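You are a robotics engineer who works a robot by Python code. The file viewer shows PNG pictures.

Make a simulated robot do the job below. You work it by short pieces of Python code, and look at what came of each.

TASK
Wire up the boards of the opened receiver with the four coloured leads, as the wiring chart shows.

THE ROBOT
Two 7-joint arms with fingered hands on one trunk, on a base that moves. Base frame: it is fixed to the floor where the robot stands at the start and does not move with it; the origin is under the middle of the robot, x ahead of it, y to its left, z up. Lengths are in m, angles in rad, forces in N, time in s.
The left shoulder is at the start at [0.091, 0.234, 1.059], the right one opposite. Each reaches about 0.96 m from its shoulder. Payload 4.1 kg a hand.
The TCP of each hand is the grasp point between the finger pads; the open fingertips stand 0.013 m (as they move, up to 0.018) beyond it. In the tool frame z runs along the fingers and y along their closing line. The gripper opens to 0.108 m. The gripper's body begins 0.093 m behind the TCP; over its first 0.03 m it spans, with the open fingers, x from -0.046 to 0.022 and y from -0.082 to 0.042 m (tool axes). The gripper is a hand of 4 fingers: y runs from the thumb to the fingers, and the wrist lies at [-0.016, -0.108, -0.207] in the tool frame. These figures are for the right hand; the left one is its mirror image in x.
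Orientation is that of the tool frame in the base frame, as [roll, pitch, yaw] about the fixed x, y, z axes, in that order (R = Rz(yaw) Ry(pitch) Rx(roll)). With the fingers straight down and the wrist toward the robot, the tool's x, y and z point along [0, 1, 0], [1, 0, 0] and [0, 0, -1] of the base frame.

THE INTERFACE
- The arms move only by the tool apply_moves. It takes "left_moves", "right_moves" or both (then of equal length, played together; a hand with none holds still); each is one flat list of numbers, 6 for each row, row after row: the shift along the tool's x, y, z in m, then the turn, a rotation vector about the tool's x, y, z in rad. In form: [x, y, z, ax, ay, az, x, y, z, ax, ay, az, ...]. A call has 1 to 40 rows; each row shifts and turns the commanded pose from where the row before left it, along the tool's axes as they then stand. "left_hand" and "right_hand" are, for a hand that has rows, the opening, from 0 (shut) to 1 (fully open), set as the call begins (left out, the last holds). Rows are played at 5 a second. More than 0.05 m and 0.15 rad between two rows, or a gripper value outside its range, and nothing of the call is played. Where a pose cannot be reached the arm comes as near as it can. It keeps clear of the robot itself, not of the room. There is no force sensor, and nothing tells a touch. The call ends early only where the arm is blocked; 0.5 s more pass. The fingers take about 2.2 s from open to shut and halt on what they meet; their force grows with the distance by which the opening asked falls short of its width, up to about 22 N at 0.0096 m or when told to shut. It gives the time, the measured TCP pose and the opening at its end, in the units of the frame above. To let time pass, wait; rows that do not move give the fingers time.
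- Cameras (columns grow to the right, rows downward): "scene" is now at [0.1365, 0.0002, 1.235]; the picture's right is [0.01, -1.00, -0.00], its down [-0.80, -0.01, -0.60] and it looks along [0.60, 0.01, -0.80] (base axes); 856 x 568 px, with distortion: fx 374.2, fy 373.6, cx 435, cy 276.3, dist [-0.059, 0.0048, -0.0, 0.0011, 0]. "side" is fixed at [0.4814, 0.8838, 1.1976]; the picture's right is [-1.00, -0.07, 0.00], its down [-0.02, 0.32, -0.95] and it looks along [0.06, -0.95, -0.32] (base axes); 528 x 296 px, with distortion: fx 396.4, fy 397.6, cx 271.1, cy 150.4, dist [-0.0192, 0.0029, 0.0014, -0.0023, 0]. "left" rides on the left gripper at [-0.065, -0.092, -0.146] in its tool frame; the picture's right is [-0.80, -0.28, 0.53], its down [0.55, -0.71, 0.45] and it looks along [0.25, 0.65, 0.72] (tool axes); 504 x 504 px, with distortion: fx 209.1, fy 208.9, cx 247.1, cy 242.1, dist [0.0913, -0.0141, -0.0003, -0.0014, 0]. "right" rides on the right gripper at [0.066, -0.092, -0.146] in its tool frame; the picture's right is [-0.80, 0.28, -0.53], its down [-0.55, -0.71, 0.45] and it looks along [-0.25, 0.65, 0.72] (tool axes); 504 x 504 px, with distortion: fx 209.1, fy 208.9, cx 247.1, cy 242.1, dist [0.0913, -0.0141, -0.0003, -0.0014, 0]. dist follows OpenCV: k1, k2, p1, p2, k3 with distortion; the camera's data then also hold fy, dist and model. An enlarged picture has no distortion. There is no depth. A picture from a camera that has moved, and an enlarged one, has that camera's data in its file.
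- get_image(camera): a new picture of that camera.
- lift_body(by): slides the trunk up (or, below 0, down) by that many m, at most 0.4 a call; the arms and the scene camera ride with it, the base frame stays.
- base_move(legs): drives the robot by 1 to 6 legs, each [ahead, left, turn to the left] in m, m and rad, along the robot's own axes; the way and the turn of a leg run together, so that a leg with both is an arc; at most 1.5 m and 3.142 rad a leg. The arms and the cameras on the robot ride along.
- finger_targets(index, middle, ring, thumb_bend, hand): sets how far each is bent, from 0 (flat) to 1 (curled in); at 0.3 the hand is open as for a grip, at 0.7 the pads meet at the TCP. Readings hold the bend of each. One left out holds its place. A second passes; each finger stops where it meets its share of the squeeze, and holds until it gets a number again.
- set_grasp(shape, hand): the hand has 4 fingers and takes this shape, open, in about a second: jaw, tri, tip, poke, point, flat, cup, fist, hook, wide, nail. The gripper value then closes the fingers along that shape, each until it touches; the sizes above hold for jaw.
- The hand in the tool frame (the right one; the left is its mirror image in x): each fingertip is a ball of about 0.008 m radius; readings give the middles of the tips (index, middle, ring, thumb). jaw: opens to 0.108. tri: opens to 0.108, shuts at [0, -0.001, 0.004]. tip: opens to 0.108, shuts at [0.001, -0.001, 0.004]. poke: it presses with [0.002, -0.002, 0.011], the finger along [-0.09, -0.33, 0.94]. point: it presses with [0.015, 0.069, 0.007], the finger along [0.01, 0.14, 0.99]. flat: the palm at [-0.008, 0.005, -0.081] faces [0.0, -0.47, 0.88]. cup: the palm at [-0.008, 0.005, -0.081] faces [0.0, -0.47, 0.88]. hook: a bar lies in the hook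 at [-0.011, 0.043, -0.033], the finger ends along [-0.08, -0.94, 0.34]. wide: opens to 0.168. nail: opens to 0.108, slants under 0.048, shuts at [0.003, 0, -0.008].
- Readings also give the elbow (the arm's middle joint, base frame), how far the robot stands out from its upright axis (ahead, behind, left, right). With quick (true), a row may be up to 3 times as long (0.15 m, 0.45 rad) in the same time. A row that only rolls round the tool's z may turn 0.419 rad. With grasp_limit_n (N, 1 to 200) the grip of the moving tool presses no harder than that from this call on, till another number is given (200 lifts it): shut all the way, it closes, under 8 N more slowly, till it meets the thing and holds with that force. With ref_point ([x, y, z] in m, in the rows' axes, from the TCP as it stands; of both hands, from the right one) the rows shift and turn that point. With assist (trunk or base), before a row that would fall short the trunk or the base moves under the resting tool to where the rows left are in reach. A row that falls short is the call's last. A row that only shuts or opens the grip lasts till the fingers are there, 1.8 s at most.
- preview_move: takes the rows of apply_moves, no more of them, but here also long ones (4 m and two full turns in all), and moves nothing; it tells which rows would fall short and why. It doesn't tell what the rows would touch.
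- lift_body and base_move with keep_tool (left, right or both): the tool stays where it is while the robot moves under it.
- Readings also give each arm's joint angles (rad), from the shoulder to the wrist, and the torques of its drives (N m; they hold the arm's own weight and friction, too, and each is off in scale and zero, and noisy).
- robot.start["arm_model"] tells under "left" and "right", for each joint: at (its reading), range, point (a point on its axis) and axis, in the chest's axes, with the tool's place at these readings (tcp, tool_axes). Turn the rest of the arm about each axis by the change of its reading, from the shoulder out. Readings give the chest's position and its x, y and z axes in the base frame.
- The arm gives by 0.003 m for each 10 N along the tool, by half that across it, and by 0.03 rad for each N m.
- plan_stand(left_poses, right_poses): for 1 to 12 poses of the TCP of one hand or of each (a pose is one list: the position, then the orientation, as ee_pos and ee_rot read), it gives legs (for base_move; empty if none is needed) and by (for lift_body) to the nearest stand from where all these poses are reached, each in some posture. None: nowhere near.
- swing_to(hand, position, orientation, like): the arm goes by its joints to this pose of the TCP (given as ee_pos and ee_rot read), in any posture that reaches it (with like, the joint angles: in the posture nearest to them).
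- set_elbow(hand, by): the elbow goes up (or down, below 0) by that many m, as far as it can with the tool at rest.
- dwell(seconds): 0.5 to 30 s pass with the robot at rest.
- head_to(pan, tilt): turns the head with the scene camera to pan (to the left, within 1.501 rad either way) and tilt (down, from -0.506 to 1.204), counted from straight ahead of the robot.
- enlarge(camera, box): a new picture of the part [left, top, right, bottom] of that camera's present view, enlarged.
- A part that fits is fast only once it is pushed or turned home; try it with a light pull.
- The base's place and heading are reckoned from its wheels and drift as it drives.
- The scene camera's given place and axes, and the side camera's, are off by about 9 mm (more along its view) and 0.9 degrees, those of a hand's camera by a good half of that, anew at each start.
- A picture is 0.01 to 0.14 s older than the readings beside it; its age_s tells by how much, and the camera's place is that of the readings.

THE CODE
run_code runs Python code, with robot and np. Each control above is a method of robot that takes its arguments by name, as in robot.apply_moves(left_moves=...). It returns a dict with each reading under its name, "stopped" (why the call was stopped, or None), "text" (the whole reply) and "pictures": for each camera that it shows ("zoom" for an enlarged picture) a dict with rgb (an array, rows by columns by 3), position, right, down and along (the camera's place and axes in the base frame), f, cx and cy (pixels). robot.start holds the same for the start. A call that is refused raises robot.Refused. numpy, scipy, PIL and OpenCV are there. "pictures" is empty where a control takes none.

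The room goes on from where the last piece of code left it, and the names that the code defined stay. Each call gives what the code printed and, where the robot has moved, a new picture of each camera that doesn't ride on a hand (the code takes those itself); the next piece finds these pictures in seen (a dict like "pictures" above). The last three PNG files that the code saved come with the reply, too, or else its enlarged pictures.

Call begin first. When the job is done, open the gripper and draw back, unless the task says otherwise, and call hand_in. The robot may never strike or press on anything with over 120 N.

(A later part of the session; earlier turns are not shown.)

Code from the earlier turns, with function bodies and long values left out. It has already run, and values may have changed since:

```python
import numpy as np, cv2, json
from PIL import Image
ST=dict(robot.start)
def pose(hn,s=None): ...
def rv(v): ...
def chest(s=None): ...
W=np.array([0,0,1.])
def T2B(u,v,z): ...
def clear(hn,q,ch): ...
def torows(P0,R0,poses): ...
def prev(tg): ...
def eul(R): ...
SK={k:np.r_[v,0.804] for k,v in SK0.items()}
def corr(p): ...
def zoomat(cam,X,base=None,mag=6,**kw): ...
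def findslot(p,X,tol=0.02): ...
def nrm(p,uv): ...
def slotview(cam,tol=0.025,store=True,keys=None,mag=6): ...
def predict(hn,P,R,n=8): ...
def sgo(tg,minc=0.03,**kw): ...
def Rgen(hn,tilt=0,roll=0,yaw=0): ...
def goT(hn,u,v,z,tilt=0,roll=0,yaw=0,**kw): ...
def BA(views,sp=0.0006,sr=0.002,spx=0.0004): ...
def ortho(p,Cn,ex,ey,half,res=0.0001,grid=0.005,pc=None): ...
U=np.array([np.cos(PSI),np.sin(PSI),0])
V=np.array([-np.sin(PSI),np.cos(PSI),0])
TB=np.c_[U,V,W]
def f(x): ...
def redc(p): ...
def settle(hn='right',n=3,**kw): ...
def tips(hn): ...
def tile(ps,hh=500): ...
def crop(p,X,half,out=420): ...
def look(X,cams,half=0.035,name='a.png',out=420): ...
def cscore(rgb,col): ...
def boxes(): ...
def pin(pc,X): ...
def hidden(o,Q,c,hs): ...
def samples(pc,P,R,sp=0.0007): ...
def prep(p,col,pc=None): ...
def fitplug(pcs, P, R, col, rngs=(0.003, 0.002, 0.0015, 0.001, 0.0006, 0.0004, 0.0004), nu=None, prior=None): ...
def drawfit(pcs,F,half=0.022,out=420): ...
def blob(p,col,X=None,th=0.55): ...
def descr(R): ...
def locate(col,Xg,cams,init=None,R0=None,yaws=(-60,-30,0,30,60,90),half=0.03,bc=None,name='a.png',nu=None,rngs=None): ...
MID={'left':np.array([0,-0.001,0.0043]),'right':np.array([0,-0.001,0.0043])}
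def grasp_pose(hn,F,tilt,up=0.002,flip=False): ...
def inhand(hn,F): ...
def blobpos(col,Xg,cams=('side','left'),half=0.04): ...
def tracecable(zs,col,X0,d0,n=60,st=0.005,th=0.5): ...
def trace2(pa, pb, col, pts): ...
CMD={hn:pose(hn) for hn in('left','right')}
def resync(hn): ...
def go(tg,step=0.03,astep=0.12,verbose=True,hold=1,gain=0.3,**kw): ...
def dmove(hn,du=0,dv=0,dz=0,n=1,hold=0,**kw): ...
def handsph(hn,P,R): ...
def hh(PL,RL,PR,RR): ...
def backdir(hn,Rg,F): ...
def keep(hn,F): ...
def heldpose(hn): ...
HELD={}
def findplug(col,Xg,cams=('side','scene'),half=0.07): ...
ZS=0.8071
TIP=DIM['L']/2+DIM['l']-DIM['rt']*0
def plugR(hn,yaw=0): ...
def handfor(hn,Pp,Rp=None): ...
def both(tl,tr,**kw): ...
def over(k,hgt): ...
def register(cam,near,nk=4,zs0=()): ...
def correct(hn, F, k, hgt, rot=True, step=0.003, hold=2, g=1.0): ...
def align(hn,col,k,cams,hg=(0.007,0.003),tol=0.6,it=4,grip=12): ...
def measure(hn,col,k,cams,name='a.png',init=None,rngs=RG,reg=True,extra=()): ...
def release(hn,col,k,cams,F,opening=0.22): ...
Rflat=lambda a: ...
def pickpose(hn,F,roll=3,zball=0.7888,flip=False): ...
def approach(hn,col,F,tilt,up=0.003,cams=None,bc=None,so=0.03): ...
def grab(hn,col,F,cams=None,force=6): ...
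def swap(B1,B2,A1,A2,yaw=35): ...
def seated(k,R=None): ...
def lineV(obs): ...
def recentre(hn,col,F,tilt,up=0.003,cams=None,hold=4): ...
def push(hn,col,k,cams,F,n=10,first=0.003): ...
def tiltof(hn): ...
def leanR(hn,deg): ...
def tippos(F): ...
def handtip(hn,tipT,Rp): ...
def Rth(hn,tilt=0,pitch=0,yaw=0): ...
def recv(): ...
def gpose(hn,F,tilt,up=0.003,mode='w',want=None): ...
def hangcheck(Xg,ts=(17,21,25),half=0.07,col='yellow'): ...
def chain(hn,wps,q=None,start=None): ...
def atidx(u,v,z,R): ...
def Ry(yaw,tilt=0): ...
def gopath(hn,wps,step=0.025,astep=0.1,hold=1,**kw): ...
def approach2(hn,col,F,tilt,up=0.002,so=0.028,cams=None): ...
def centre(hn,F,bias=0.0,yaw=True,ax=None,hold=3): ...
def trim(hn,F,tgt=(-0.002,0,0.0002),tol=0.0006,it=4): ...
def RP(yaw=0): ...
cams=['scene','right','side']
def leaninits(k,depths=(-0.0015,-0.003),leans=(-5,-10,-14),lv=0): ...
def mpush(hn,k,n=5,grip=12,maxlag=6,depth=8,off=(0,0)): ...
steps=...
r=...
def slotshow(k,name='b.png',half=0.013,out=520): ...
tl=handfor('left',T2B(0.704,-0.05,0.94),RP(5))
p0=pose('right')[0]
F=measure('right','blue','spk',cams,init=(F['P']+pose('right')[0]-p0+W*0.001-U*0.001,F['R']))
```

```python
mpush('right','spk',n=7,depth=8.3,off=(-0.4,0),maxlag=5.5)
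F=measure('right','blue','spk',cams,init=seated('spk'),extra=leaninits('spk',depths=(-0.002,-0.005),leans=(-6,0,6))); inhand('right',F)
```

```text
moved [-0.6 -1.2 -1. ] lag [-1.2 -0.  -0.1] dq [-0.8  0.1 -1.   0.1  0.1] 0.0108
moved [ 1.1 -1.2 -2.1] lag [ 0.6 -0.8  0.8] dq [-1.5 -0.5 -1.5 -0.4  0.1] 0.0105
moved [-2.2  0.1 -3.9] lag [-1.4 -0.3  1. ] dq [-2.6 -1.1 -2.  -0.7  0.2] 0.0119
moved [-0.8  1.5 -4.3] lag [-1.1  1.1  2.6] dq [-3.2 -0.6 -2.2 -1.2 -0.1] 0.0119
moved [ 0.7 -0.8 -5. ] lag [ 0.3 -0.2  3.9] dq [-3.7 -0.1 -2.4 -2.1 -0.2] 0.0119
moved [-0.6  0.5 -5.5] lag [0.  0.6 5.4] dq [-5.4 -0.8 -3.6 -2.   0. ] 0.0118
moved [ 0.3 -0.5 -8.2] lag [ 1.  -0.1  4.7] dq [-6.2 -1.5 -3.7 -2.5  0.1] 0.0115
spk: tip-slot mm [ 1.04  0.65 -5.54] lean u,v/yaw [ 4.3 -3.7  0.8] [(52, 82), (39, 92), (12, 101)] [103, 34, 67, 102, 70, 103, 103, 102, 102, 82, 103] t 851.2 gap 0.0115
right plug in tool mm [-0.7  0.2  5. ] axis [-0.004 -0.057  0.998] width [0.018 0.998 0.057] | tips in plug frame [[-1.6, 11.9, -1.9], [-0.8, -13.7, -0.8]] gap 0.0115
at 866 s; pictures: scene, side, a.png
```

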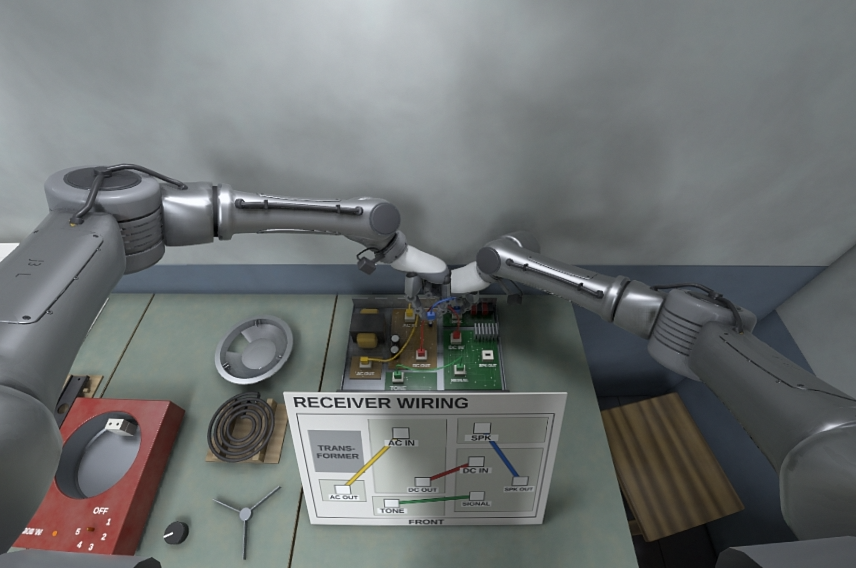

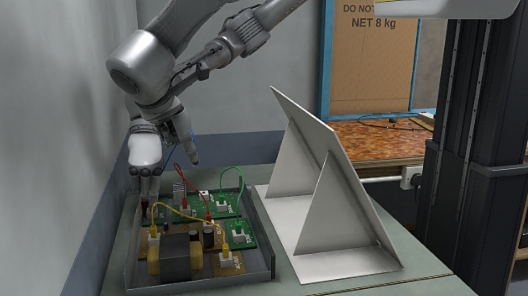

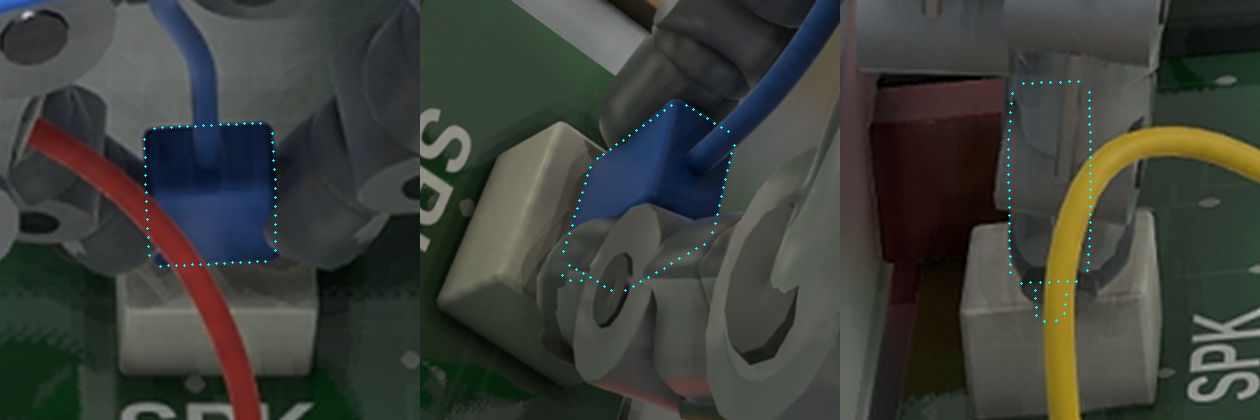

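```python
p0=pose('right')[0]; tq0=np.array(ST['right_joint torques'])
dmove('right',0.0013,-0.001,0,n=1,hold=1); print((pose('right')[0]-p0)@TB*1000,(pose('right')[0]-CMD['right'][0])@TB*1000)
dmove('right',0,0,-0.0012,n=1,hold=2); print((pose('right')[0]-p0)@TB*1000,(pose('right')[0]-CMD['right'][0])@TB*1000,(np.array(ST['right_joint torques'])-tq0).round(1))
lag=(pose('right')[0]-CMD['right'][0])@TB
dmove('right',lag[0]*0.7,lag[1]*0.7,lag[2]-0.001,n=2,hold=1)
settle('right',2,right_hand=0,grasp_limit_n=2)
settle('right',2,right_hand=0.22,grasp_limit_n=200)
F=measure('right','blue','spk',cams,init=(seated('spk')[0],RP())); inhand('right',F)
P,R=heldpose('left'); Fl=locate('blue',P,['side','scene','left'],init=P,R0=R,yaws=(0,),name='c.png'); inhand('left',Fl)
```

```text
[ 0.2271 -0.28   -1.6   ] [-0.1173  0.6522  3.1333]
[ 0.6091 -0.3988 -2.    ] [0.2647 0.5334 3.9333] [ 1.4  1.   0.6 -0.2 -0.2 -0.   0. ]
spk: tip-slot mm [-1.34 -0.52 -3.15] lean u,v/yaw [ 1.7 -4.   1.2] [(66, 97), (66, 93), (3, 101)] [131, 132, 132, 135, 131] t 875.3 gap 0.0254
right plug in tool mm [ 0.6 -1.2 -0.4] axis [ 0.039 -0.062  0.997] width [0.024 0.998 0.061] | tips in plug frame [[2.9, 21.4, 0.1], [4.7, -18.5, 1.1]] gap 0.0254
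blue [ 0.7032 -0.0496  0.9398] axis [ 0.065  0.002 -0.998] width [-0.05   0.999 -0.001] yaw 2.9 ['side', 'scene', 'left'] [(14, 100), (72, 81), (25, 79)] sh [[-0.2, -0.0, 0.1], [0.0, -0.1, 0.0], [0.2, 0.2, -0.1]]
left plug in tool mm [ 0.3 -0.7  5.6] axis [ 0.407 -0.007  0.913] width [ 0.058 -0.998 -0.034] | tips in plug frame [[-1.9, -13.7, 0.9], [-2.4, 14.3, -0.6]] gap 0.0149
at 875 s; pictures: scene, side, a.png, c.png
```

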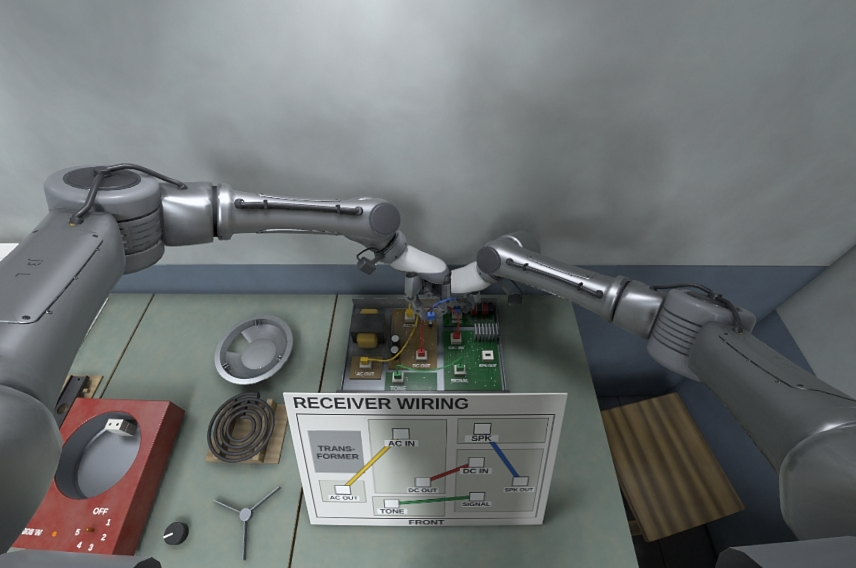

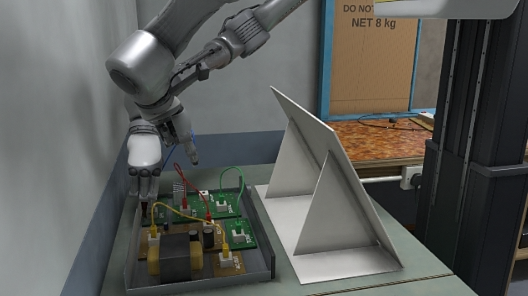

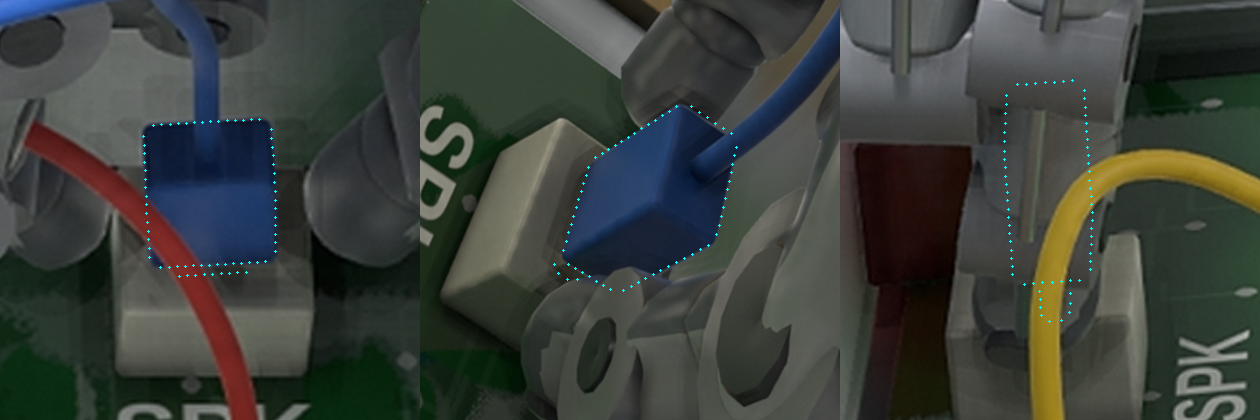

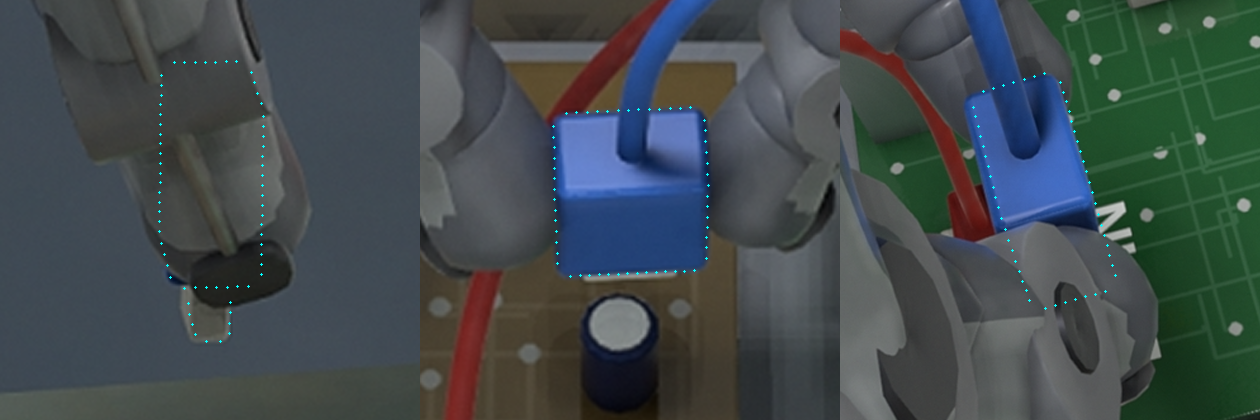

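```python
dmove('right',0,0,0.018,n=2,hold=2)
F=measure('right','blue','spk',cams,init=(F['P']-W*0.0015+U*0.001,F['R']),name='c.png'); inhand('right',F)
slotshow('spk',half=0.018)
```

```text
spk: tip-slot mm [-0.7  -0.78 -3.54] lean u,v/yaw [ 2.  -5.4 -0.6] [(62, 97), (57, 92), (17, 100)] [130, 133, 136, 136, 133] t 876.2 gap 0.0254
right plug in tool mm [ 1.2  0.5 17.6] axis [ 0.034 -0.087  0.996] width [-0.004  0.996  0.087] | tips in plug frame [[-15.4, 18.2, -0.5], [-12.6, -21.5, 1.5]] gap 0.0254
at 876 s; pictures: scene, side, c.png, b.png
```

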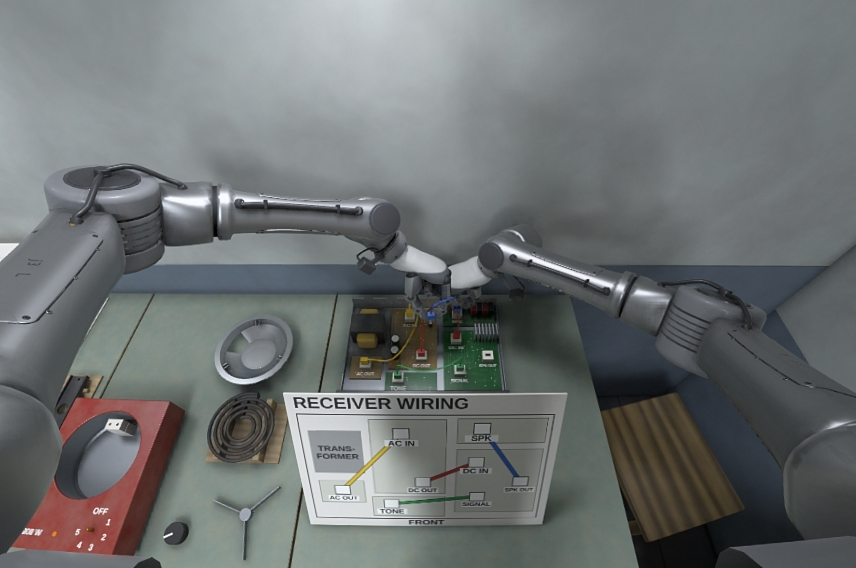

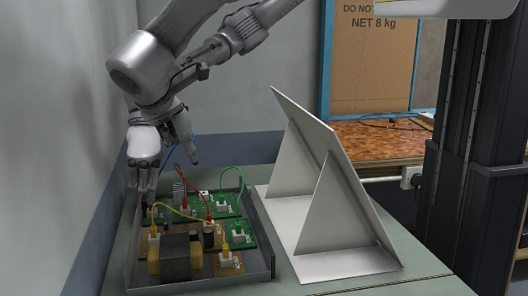

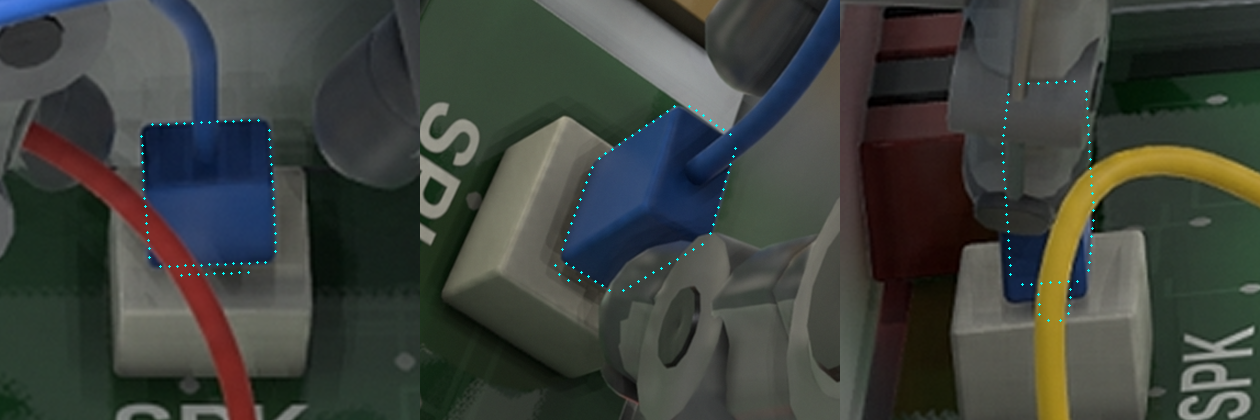

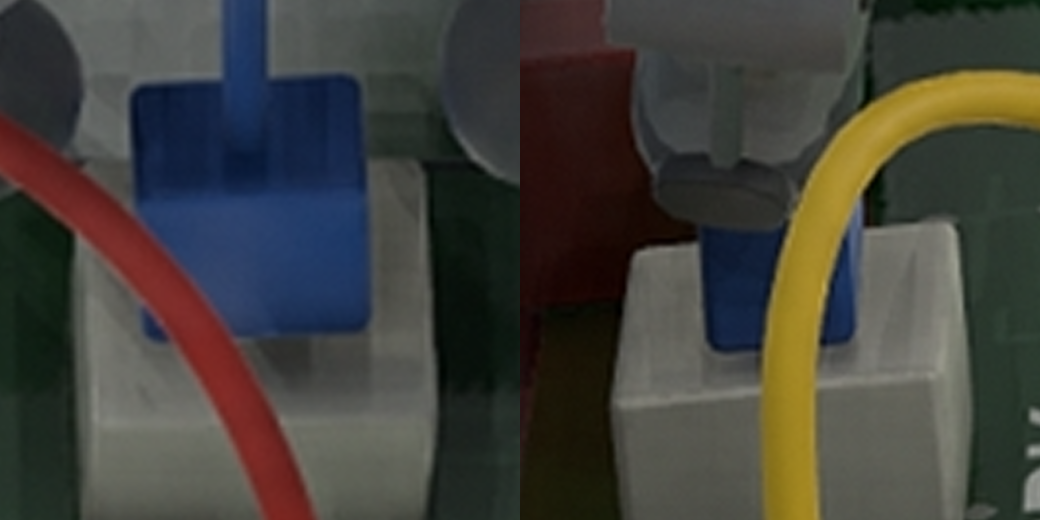

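```python
Fs=dict(P=np.r_[SK['spk'][:2],ZS+TIP-0.0053]+V*0.0002,R=RP())
Rg=Rgen('right',-3,0,0)
go({'right':(Fs['P']+W*0.0045-Rg@MID['right'],Rg)},step=0.004,hold=3)
trim('right',Fs,tgt=(-0.0045,0,-0.0004),tol=0.0006,it=3)
settle('right',1,right_hand=0,grasp_limit_n=15); settle('right',1); inhand('right',Fs)
mpush('right','spk',n=3,depth=3.5,off=(0,-0.3),maxlag=4.5,grip=15)
zs=look(SK['spk']+W*0.006,['scene','right','side'],half=0.02,name='a.png',out=420)
```

```text
right err [-0.5 -0.6  0.1] [-0.   0.2  0. ] clr [0.098 0.026 0.08 ] q [ 0.8   0.46 -1.09  1.23  1.45 -0.84 -0.97] gap 0.0254 t 877.5
  off [-5.4  0.5 -0.8]
right plug in tool mm [-0.1 -0.1  8.6] axis [0.048 0.001 0.999] width [-0.     1.    -0.001] | tips in plug frame [[-4.8, 12.9, -1.3], [-5.6, -14.1, -0.5]] gap 0.0138
moved [ 1.   0.8 -1. ] lag [1.  0.5 0.8] dq [-1.5  0.6 -1.1 -0.8 -0.1] 0.0139
moved [ 0.3 -0.3 -1. ] lag [1.2 0.1 2.8] dq [-3.6  1.  -2.1 -2.1 -0.3] 0.0141
moved [-0.4 -0.7 -2. ] lag [ 0.9 -0.3  3.8] dq [-5.8  0.  -3.8 -2.5 -0.2] 0.0144
at 883 s; pictures: scene, side, b.png, a.png
```

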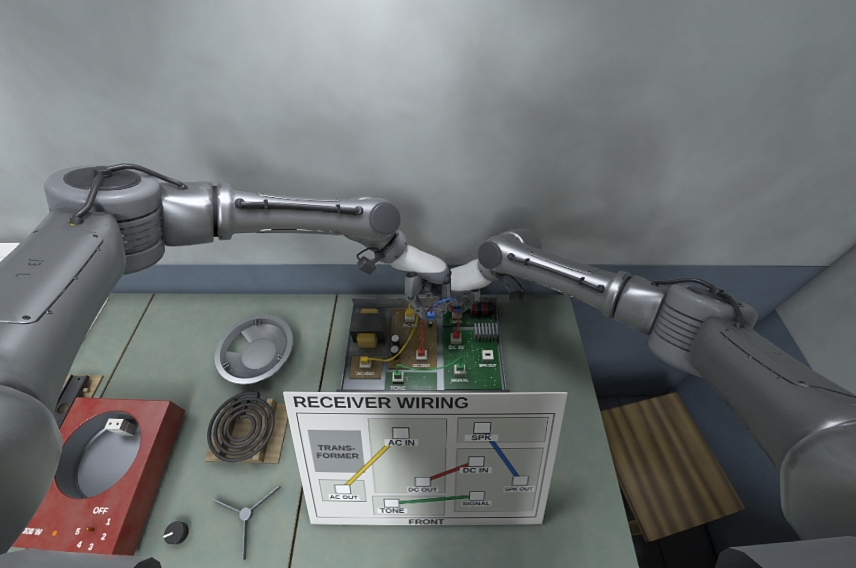

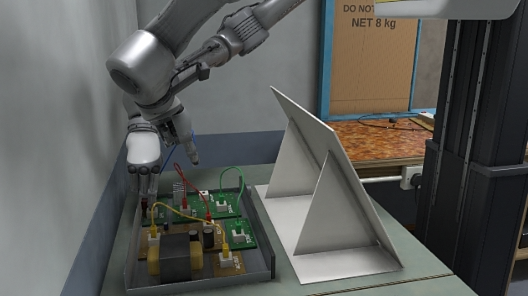

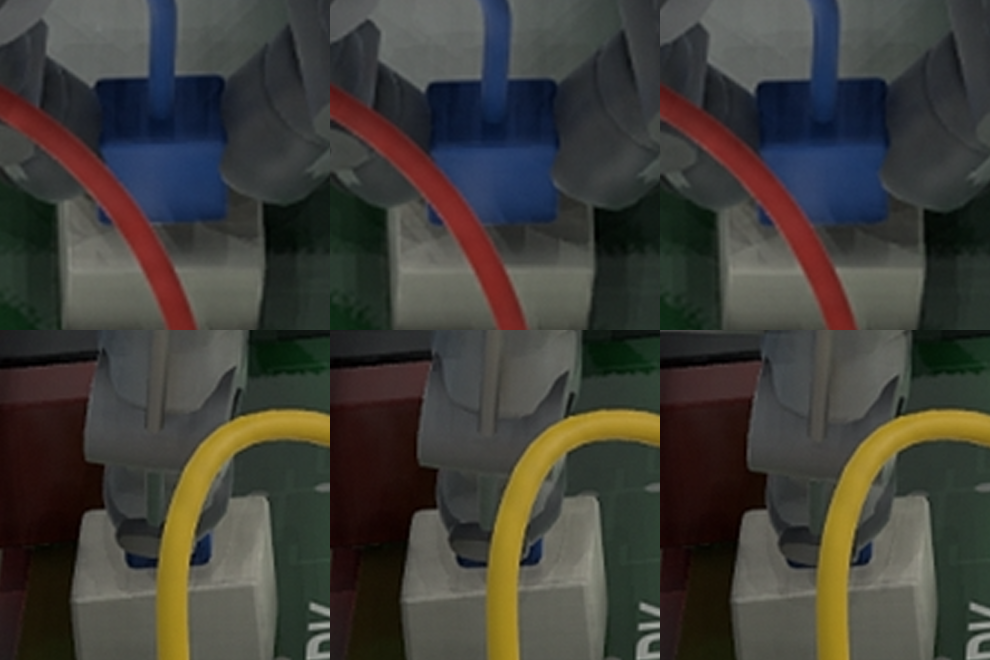

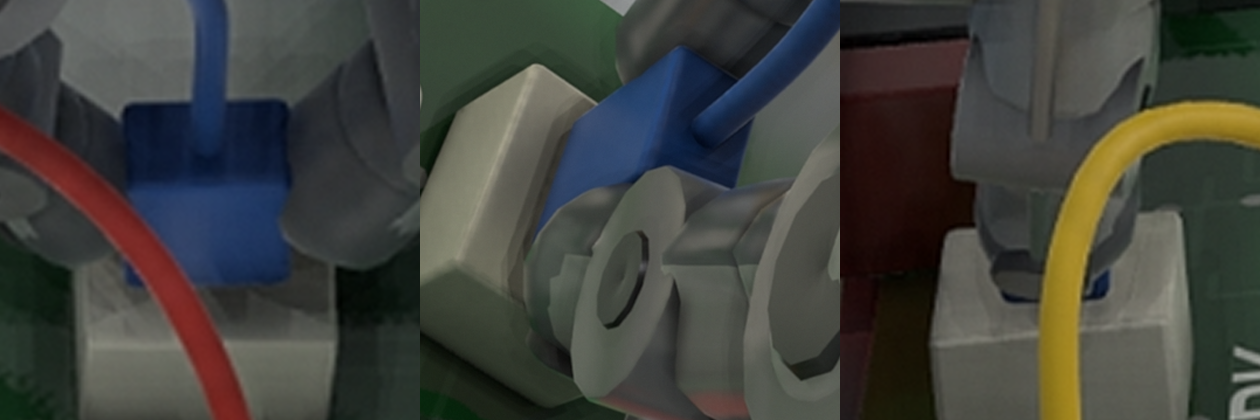

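```python
p0=pose('right')[0]
dmove('right',0,-0.0009,-0.001,n=1,hold=2); print((pose('right')[0]-p0)@TB*1000,(pose('right')[0]-CMD['right'][0])@TB*1000)
lag=(pose('right')[0]-CMD['right'][0])@TB
dmove('right',lag[0]*0.7,lag[1]*0.7,lag[2]-0.001,n=2,hold=1)
settle('right',2,right_hand=0,grasp_limit_n=2)
dmove('right',0,0,0.0025,n=2,hold=2)
settle('right',2,right_hand=0.22,grasp_limit_n=200)
dmove('right',0.004,0,0.034,n=3,hold=1)
F=measure('right','blue','spk',['scene','side'],init=(seated('spk')[0],RP())); slotshow('spk',half=0.018)
```

```text
[ 0.1316 -0.2504 -0.2   ] [1.0252 0.3818 4.5741]
spk: tip-slot mm [ 0.08 -0.25 -6.37] lean u,v/yaw [ 3.3  0.9 -3.3] [(40, 83), (53, 102)] [87, 90, 89, 68, 93] t 890.1 gap 0.0226
at 890 s; pictures: scene, side, a.png, b.png
```

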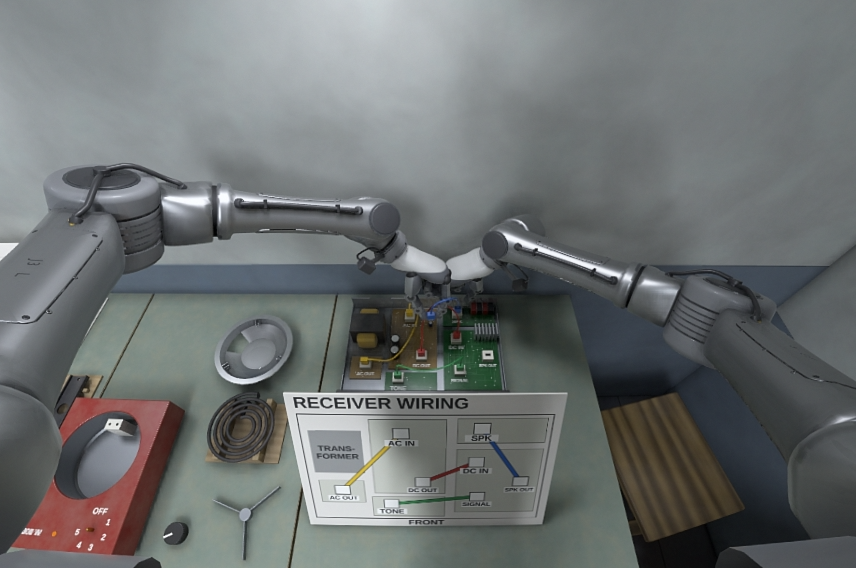

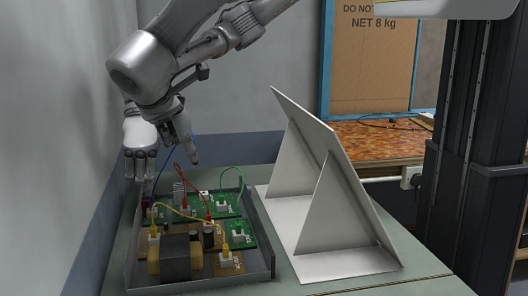

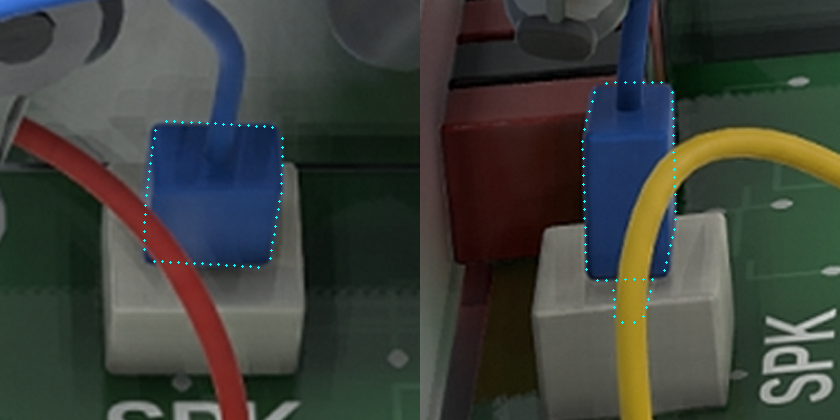

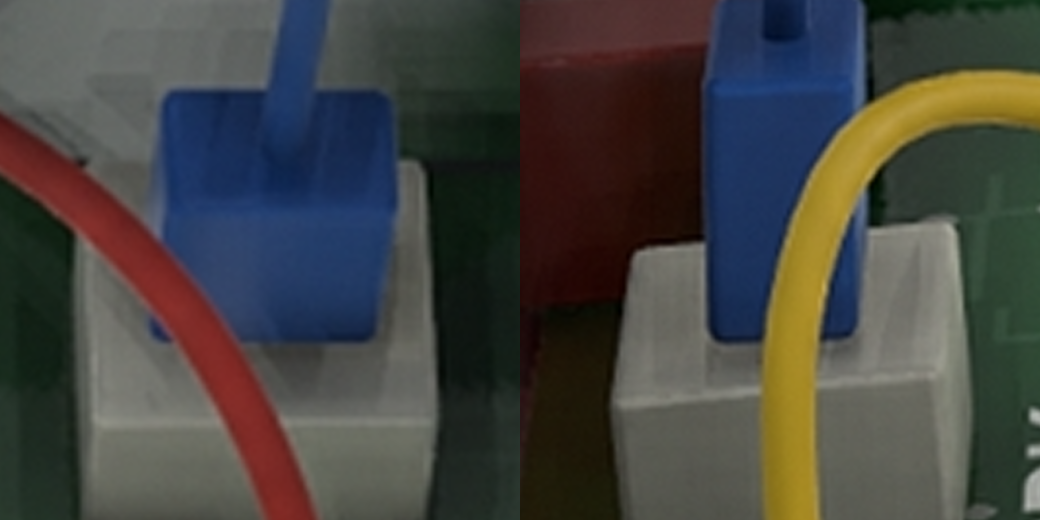

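```python
keep('left',Fl); print(tiltof('left'))
P,R=CMD['right']
r=both(handfor('left',T2B(0.682,-0.055,0.94),rv(V*np.radians(-3))@RP(3)),(P+T2B(0.002,0,0.028),R),step=0.012,hold=0,verbose=False,minc=0.012)
if r: r=sgo({'right':(P+T2B(0.0,-0.09,0.04),R)},step=0.015,hold=0,verbose=False,minc=0.012)
if r: r=goT('right',0.72,-0.33,0.93,tilt=0,minc=0.012)
F=measure('right','blue','spk',['scene','side'],init=(seated('spk')[0],RP()),name=None)
P,R=heldpose('left'); Fl=locate('blue',P,['side','scene','left'],init=P,R0=R,yaws=(0,),name='c.png'); inhand('left',Fl); keep('left',Fl); print(tiltof('left'))
zs=look(T2B(0.73,-0.11,0.87),['scene','side','right'],half=0.11,name='b.png',out=560)
tg=handfor('left',over('spkout',-0.0065),RP()); q=chain('left',[handfor('left',T2B(0.68,-0.175,0.92),RP()),tg])
S=handsph('left',*tg); print(np.c_[S[:,:3]@TB,S[:,3]].round(3)[:14])
```

```text
24.02245651900016
hand gap 0.022
right err [ 0.7 -1.1  0. ] [ 0.1 -0.1 -0. ] clr [0.195 0.091 0.182] q [ 0.63  1.04 -0.93  1.72  1.71 -0.98 -1.05] gap 0.0226 t 894.6
spk: tip-slot mm [ 0.1  -0.35 -6.36] lean u,v/yaw [ 3.4  0.3 -2.9] [(36, 83), (63, 102)] [96, 99, 97, 89, 98] t 894.6 gap 0.0226
blue [ 0.681  -0.055   0.9395] axis [ 0.034  0.003 -0.999] width [-0.015  1.     0.003] yaw 0.9 ['side', 'scene', 'left'] [(13, 97), (46, 81), (33, 80)] sh [[0.4, -0.0, -0.0], [0.3, -0.5, 0.1], [-0.7, 0.5, -0.1]]
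left plug in tool mm [-0.6 -1.   6.2] axis [ 0.387 -0.008  0.922] width [ 0.092 -0.995 -0.048] | tips in plug frame [[-2.2, -13.8, 2.5], [-2.7, 14.1, -0.0]] gap 0.0149
22.790175886566967
[ 0.683 -0.176  0.926] True [0.137 0.059 0.165] m 0.73 [ 1.22  0.33 -1.57  1.34  2.02 -0.68 -0.48] elb [0.61 0.2  1.28] wr [ 0.77 -0.06  1.11]
[ 0.685 -0.179  0.823] True [0.087 0.057 0.063] m 0.53 [ 1.05  0.13 -1.49  0.93  2.03 -0.78 -0.77] elb [0.57 0.14 1.2 ] wr [ 0.77 -0.06  1.01]
[[ 0.685 -0.197  0.819  0.009]
 [ 0.69  -0.206  0.837  0.01 ]
 [ 0.694 -0.21   0.859  0.011]
 [ 0.699 -0.207  0.881  0.011]
 [ 0.705 -0.203  0.901  0.012]
 [ 0.711 -0.206  0.852  0.011]
 [ 0.731 -0.204  0.845  0.011]
 [ 0.75  -0.199  0.883  0.012]
 [ 0.727 -0.201  0.893  0.012]
 [ 0.715 -0.175  0.87   0.012]
 [ 0.733 -0.171  0.867  0.012]
 [ 0.682 -0.159  0.82   0.009]
 [ 0.687 -0.143  0.837  0.011]
 [ 0.697 -0.132  0.864  0.014]]
at 895 s; pictures: scene, side, c.png, b.png
```

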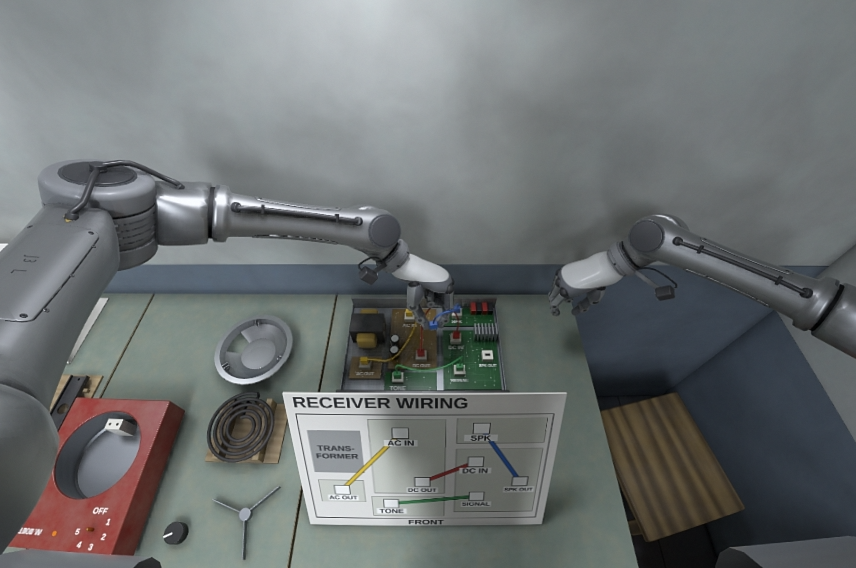

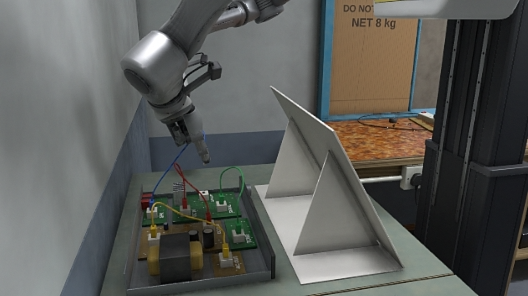

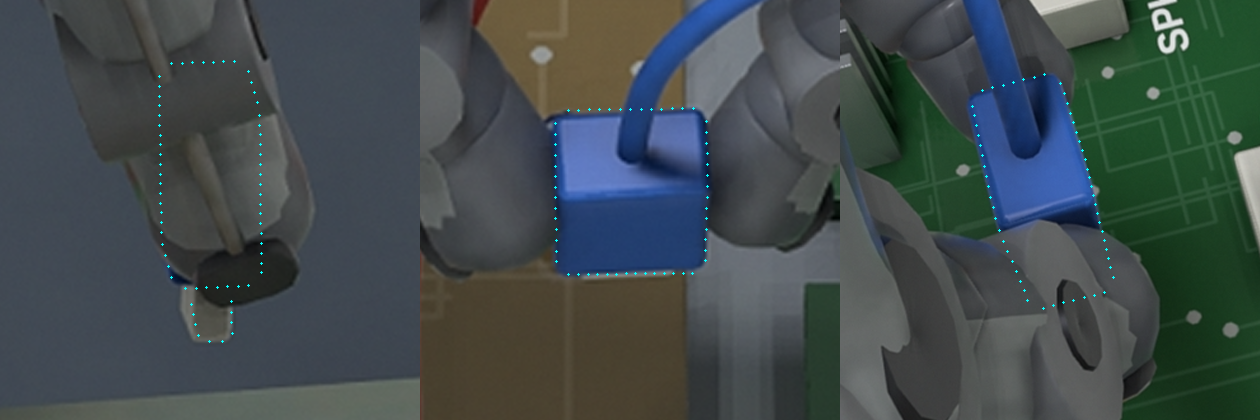

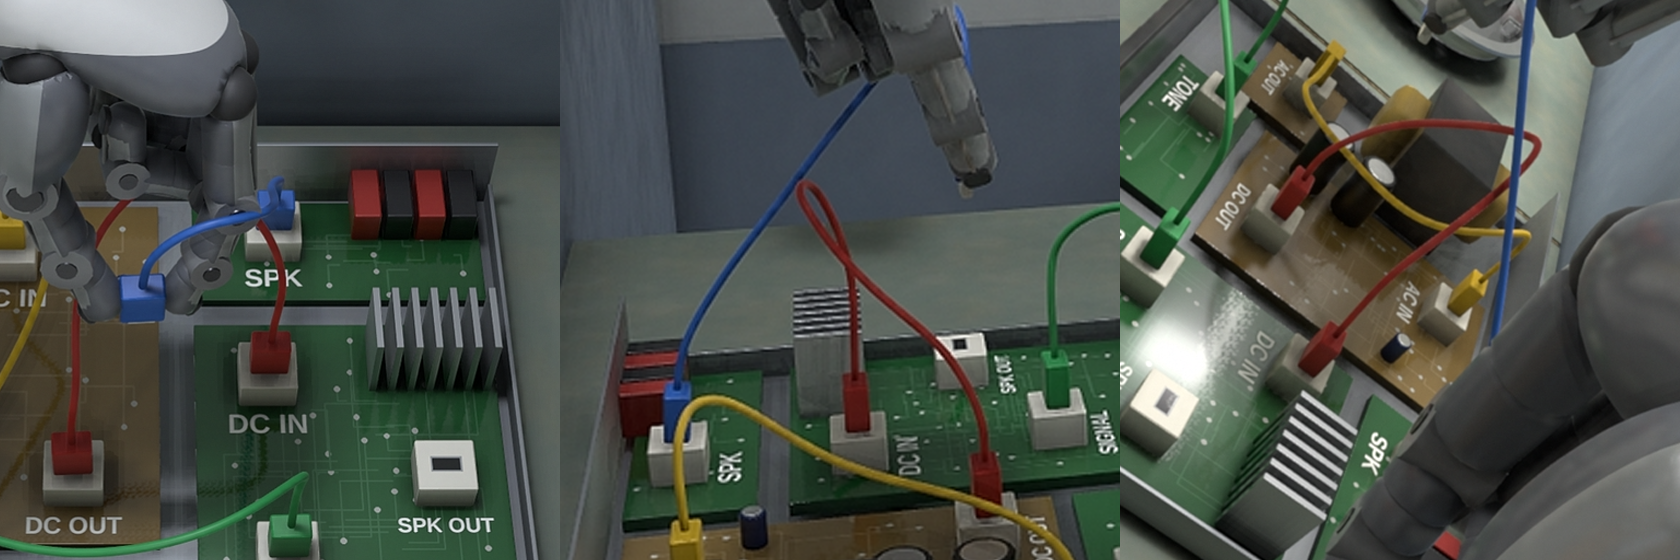

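```python
def Lp(u,v,z,lean,yaw=0): return handfor('left',T2B(u,v,z),rv(W*np.radians(yaw))@rv(V*np.radians(-lean))@RP())
wp=[Lp(0.73,-0.06,0.965,20,10),Lp(0.80,-0.085,0.975,42,15),Lp(0.81,-0.14,0.97,45,12),Lp(0.805,-0.195,0.95,42,8)]
wp2=[Lp(0.75,-0.21,0.915,22,4),Lp(0.69,-0.19,0.885,3,0)]
chain('left',wp+wp2)
goT('right',0.70,-0.38,0.95,tilt=0,hold=0,verbose=False); print([hh(*w,*pose('right'))[0] for w in wp+wp2])
print(robot.preview_move(left_moves=torows(*pose('left'),wp+wp2))['text'][:200])
r=gopath('left',wp,step=0.014,astep=0.09)
zs=look(T2B(0.77,-0.15,0.91),['scene','side','right'],half=0.11,name='b.png',out=560)
```

```text
[ 0.731 -0.06   0.971] True [0.127 0.07  0.191] m 0.64 [ 1.32  0.7  -1.84  1.8   1.08 -0.3   0.35] elb [0.6  0.32 1.35] wr [0.73 0.06 1.17]
[ 0.799 -0.086  0.981] True [0.127 0.041 0.221] m 0.72 [ 1.1   0.61 -1.59  1.72  0.44 -0.6   0.55] elb [0.58 0.31 1.27] wr [0.71 0.01 1.17]
[ 0.808 -0.141  0.976] True [0.133 0.036 0.219] m 0.81 [ 1.12  0.47 -1.59  1.6   0.41 -0.6   0.52] elb [0.59 0.26 1.26] wr [ 0.71 -0.04  1.16]
[ 0.804 -0.196  0.956] True [0.138 0.037 0.2  ] m 0.74 [ 1.17  0.34 -1.64  1.45  0.54 -0.51  0.46] elb [0.6  0.21 1.26] wr [ 0.73 -0.09  1.15]
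[ 0.751 -0.211  0.921] True [0.139 0.042 0.17 ] m 0.62 [ 1.41  0.25 -1.95  1.38  1.4  -0.19  0.15] elb [0.63 0.15 1.33] wr [ 0.75 -0.09  1.12]
[ 0.693 -0.191  0.891] True [0.137 0.059 0.133] m 0.62 [ 1.19  0.24 -1.59  1.21  2.01 -0.65 -0.56] elb [0.6  0.17 1.26] wr [ 0.77 -0.07  1.08]
[np.float64(0.239), np.float64(0.215), np.float64(0.162), np.float64(0.11), np.float64(0.091), np.float64(0.114)]
every row is in reach
left fingertips at the last pose, as now bent (base frame): [[0.721, 0.011, 0.887], [0.744, 0.039, 0.947], [0.762, 0.048, 0.948], [0.711, 0.037, 0.887]]
left [ 0.805 -0.197  0.956] q [ 1.15  0.35 -1.62  1.47  0.53 -0.52  0.44] clr [0.139 0.042 0.201] gap 0.0149 t 901.4
at 901 s; pictures: scene, side, b.png
```

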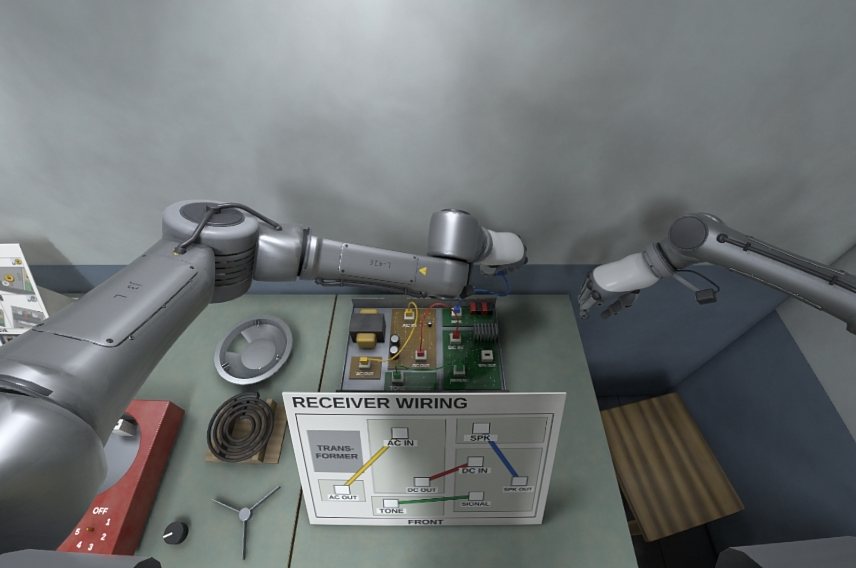

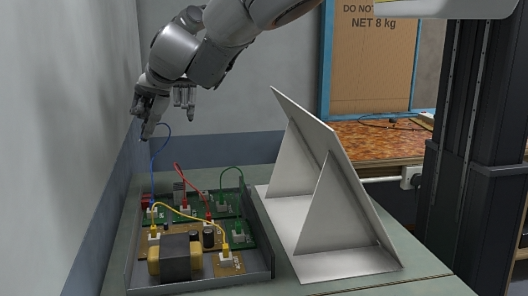

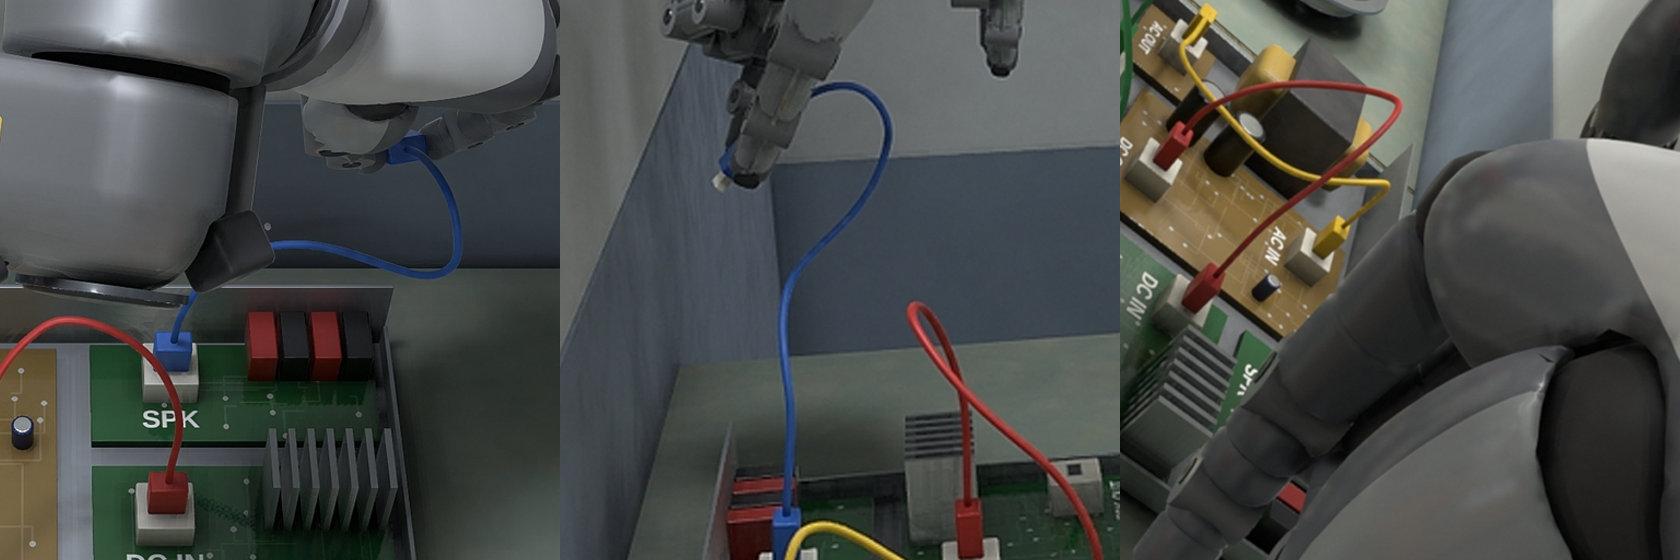

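```python
goT('right',0.66,-0.44,0.98,tilt=0,hold=0,verbose=False)
wp=[Lp(0.795,-0.265,0.895,35,0),Lp(0.76,-0.27,0.87,22,-5),Lp(0.715,-0.245,0.865,10,-5)]
chain('left',wp); print([hh(*w,*pose('right'))[0] for w in wp])
r=robot.preview_move(left_moves=torows(*pose('left'),wp)); print(r['text'][:120])
if 'every row is in reach' in r['text']: r=gopath('left',wp,step=0.012,astep=0.08)
zs=look(T2B(0.74,-0.19,0.87),['scene','side','right'],half=0.11,name='b.png',out=560)
```

```text
[ 0.794 -0.266  0.901] True [0.145 0.038 0.147] m 0.48 [ 1.33  0.08 -1.93  1.11  1.17 -0.18  0.15] elb [0.61 0.1  1.28] wr [ 0.76 -0.15  1.1 ]
[ 0.761 -0.271  0.876] True [0.134 0.044 0.125] m 0.38 [ 1.22 -0.02 -1.59  0.85  1.91 -0.56 -0.78] elb [0.58 0.07 1.25] wr [ 0.78 -0.15  1.08]
[ 0.717 -0.246  0.871] True [0.128 0.046 0.117] m 0.39 [ 1.19  0.03 -1.54  0.9   2.01 -0.71 -0.77] elb [0.59 0.09 1.24] wr [ 0.78 -0.13  1.07]
[np.float64(0.125), np.float64(0.121), np.float64(0.135)]
every row is in reach
left fingertips at the last pose, as now bent (base frame): [[0.758, -0.035, 0.868], [0.776, -0.01
left [ 0.717 -0.247  0.87 ] q [ 1.18  0.04 -1.53  0.93  1.97 -0.71 -0.75] clr [0.128 0.049 0.12 ] gap 0.0149 t 906.4
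at 906 s; pictures: scene, side, b.png
```

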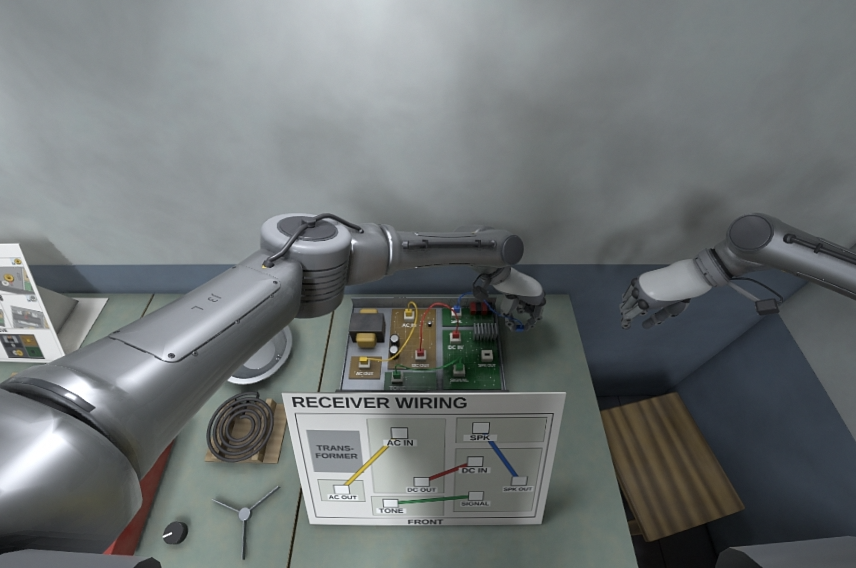

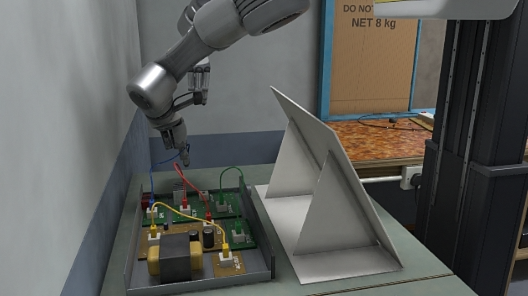

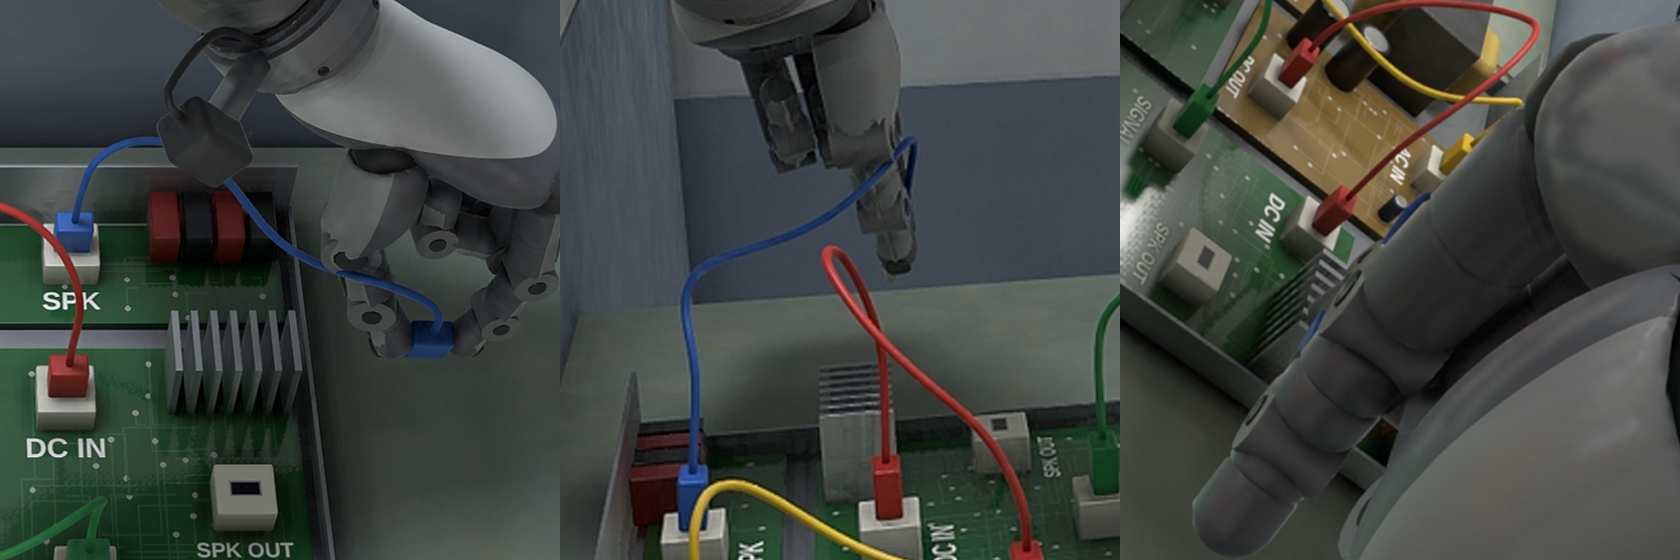

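```python
r=gopath('left',[Lp(0.685,-0.20,0.86,2,0),handfor('left',over('spkout',0.02),RP())],step=0.012,astep=0.08,hold=2)
cams=['scene','left','side']
F=measure('left','blue','spkout',cams); inhand('left',F); keep('left',F); print(tiltof('left'))
zs=look(T2B(0.72,-0.16,0.85),['scene','side'],half=0.08,name='b.png',out=560)
```

```text
left [ 0.685 -0.179  0.848] q [ 1.11  0.2  -1.55  1.09  2.04 -0.72 -0.68] clr [0.113 0.06  0.091] gap 0.0149 t 908.4
spkout: tip-slot mm [ 0.88 -2.53 17.82] lean u,v/yaw [-1.9 -8.2 -1.4] [(40, 82), (29, 75), (9, 99)] [72, 78, 59] t 908.4 gap 0.0149
left plug in tool mm [ 0.6 -0.6  6.6] axis [0.339 0.128 0.932] width [ 0.166 -0.983  0.074] | tips in plug frame [[-1.2, -13.8, 1.7], [-5.5, 13.7, -1.5]] gap 0.0149
19.984113628739667
at 922 s; pictures: scene, side, a.png, b.png
```

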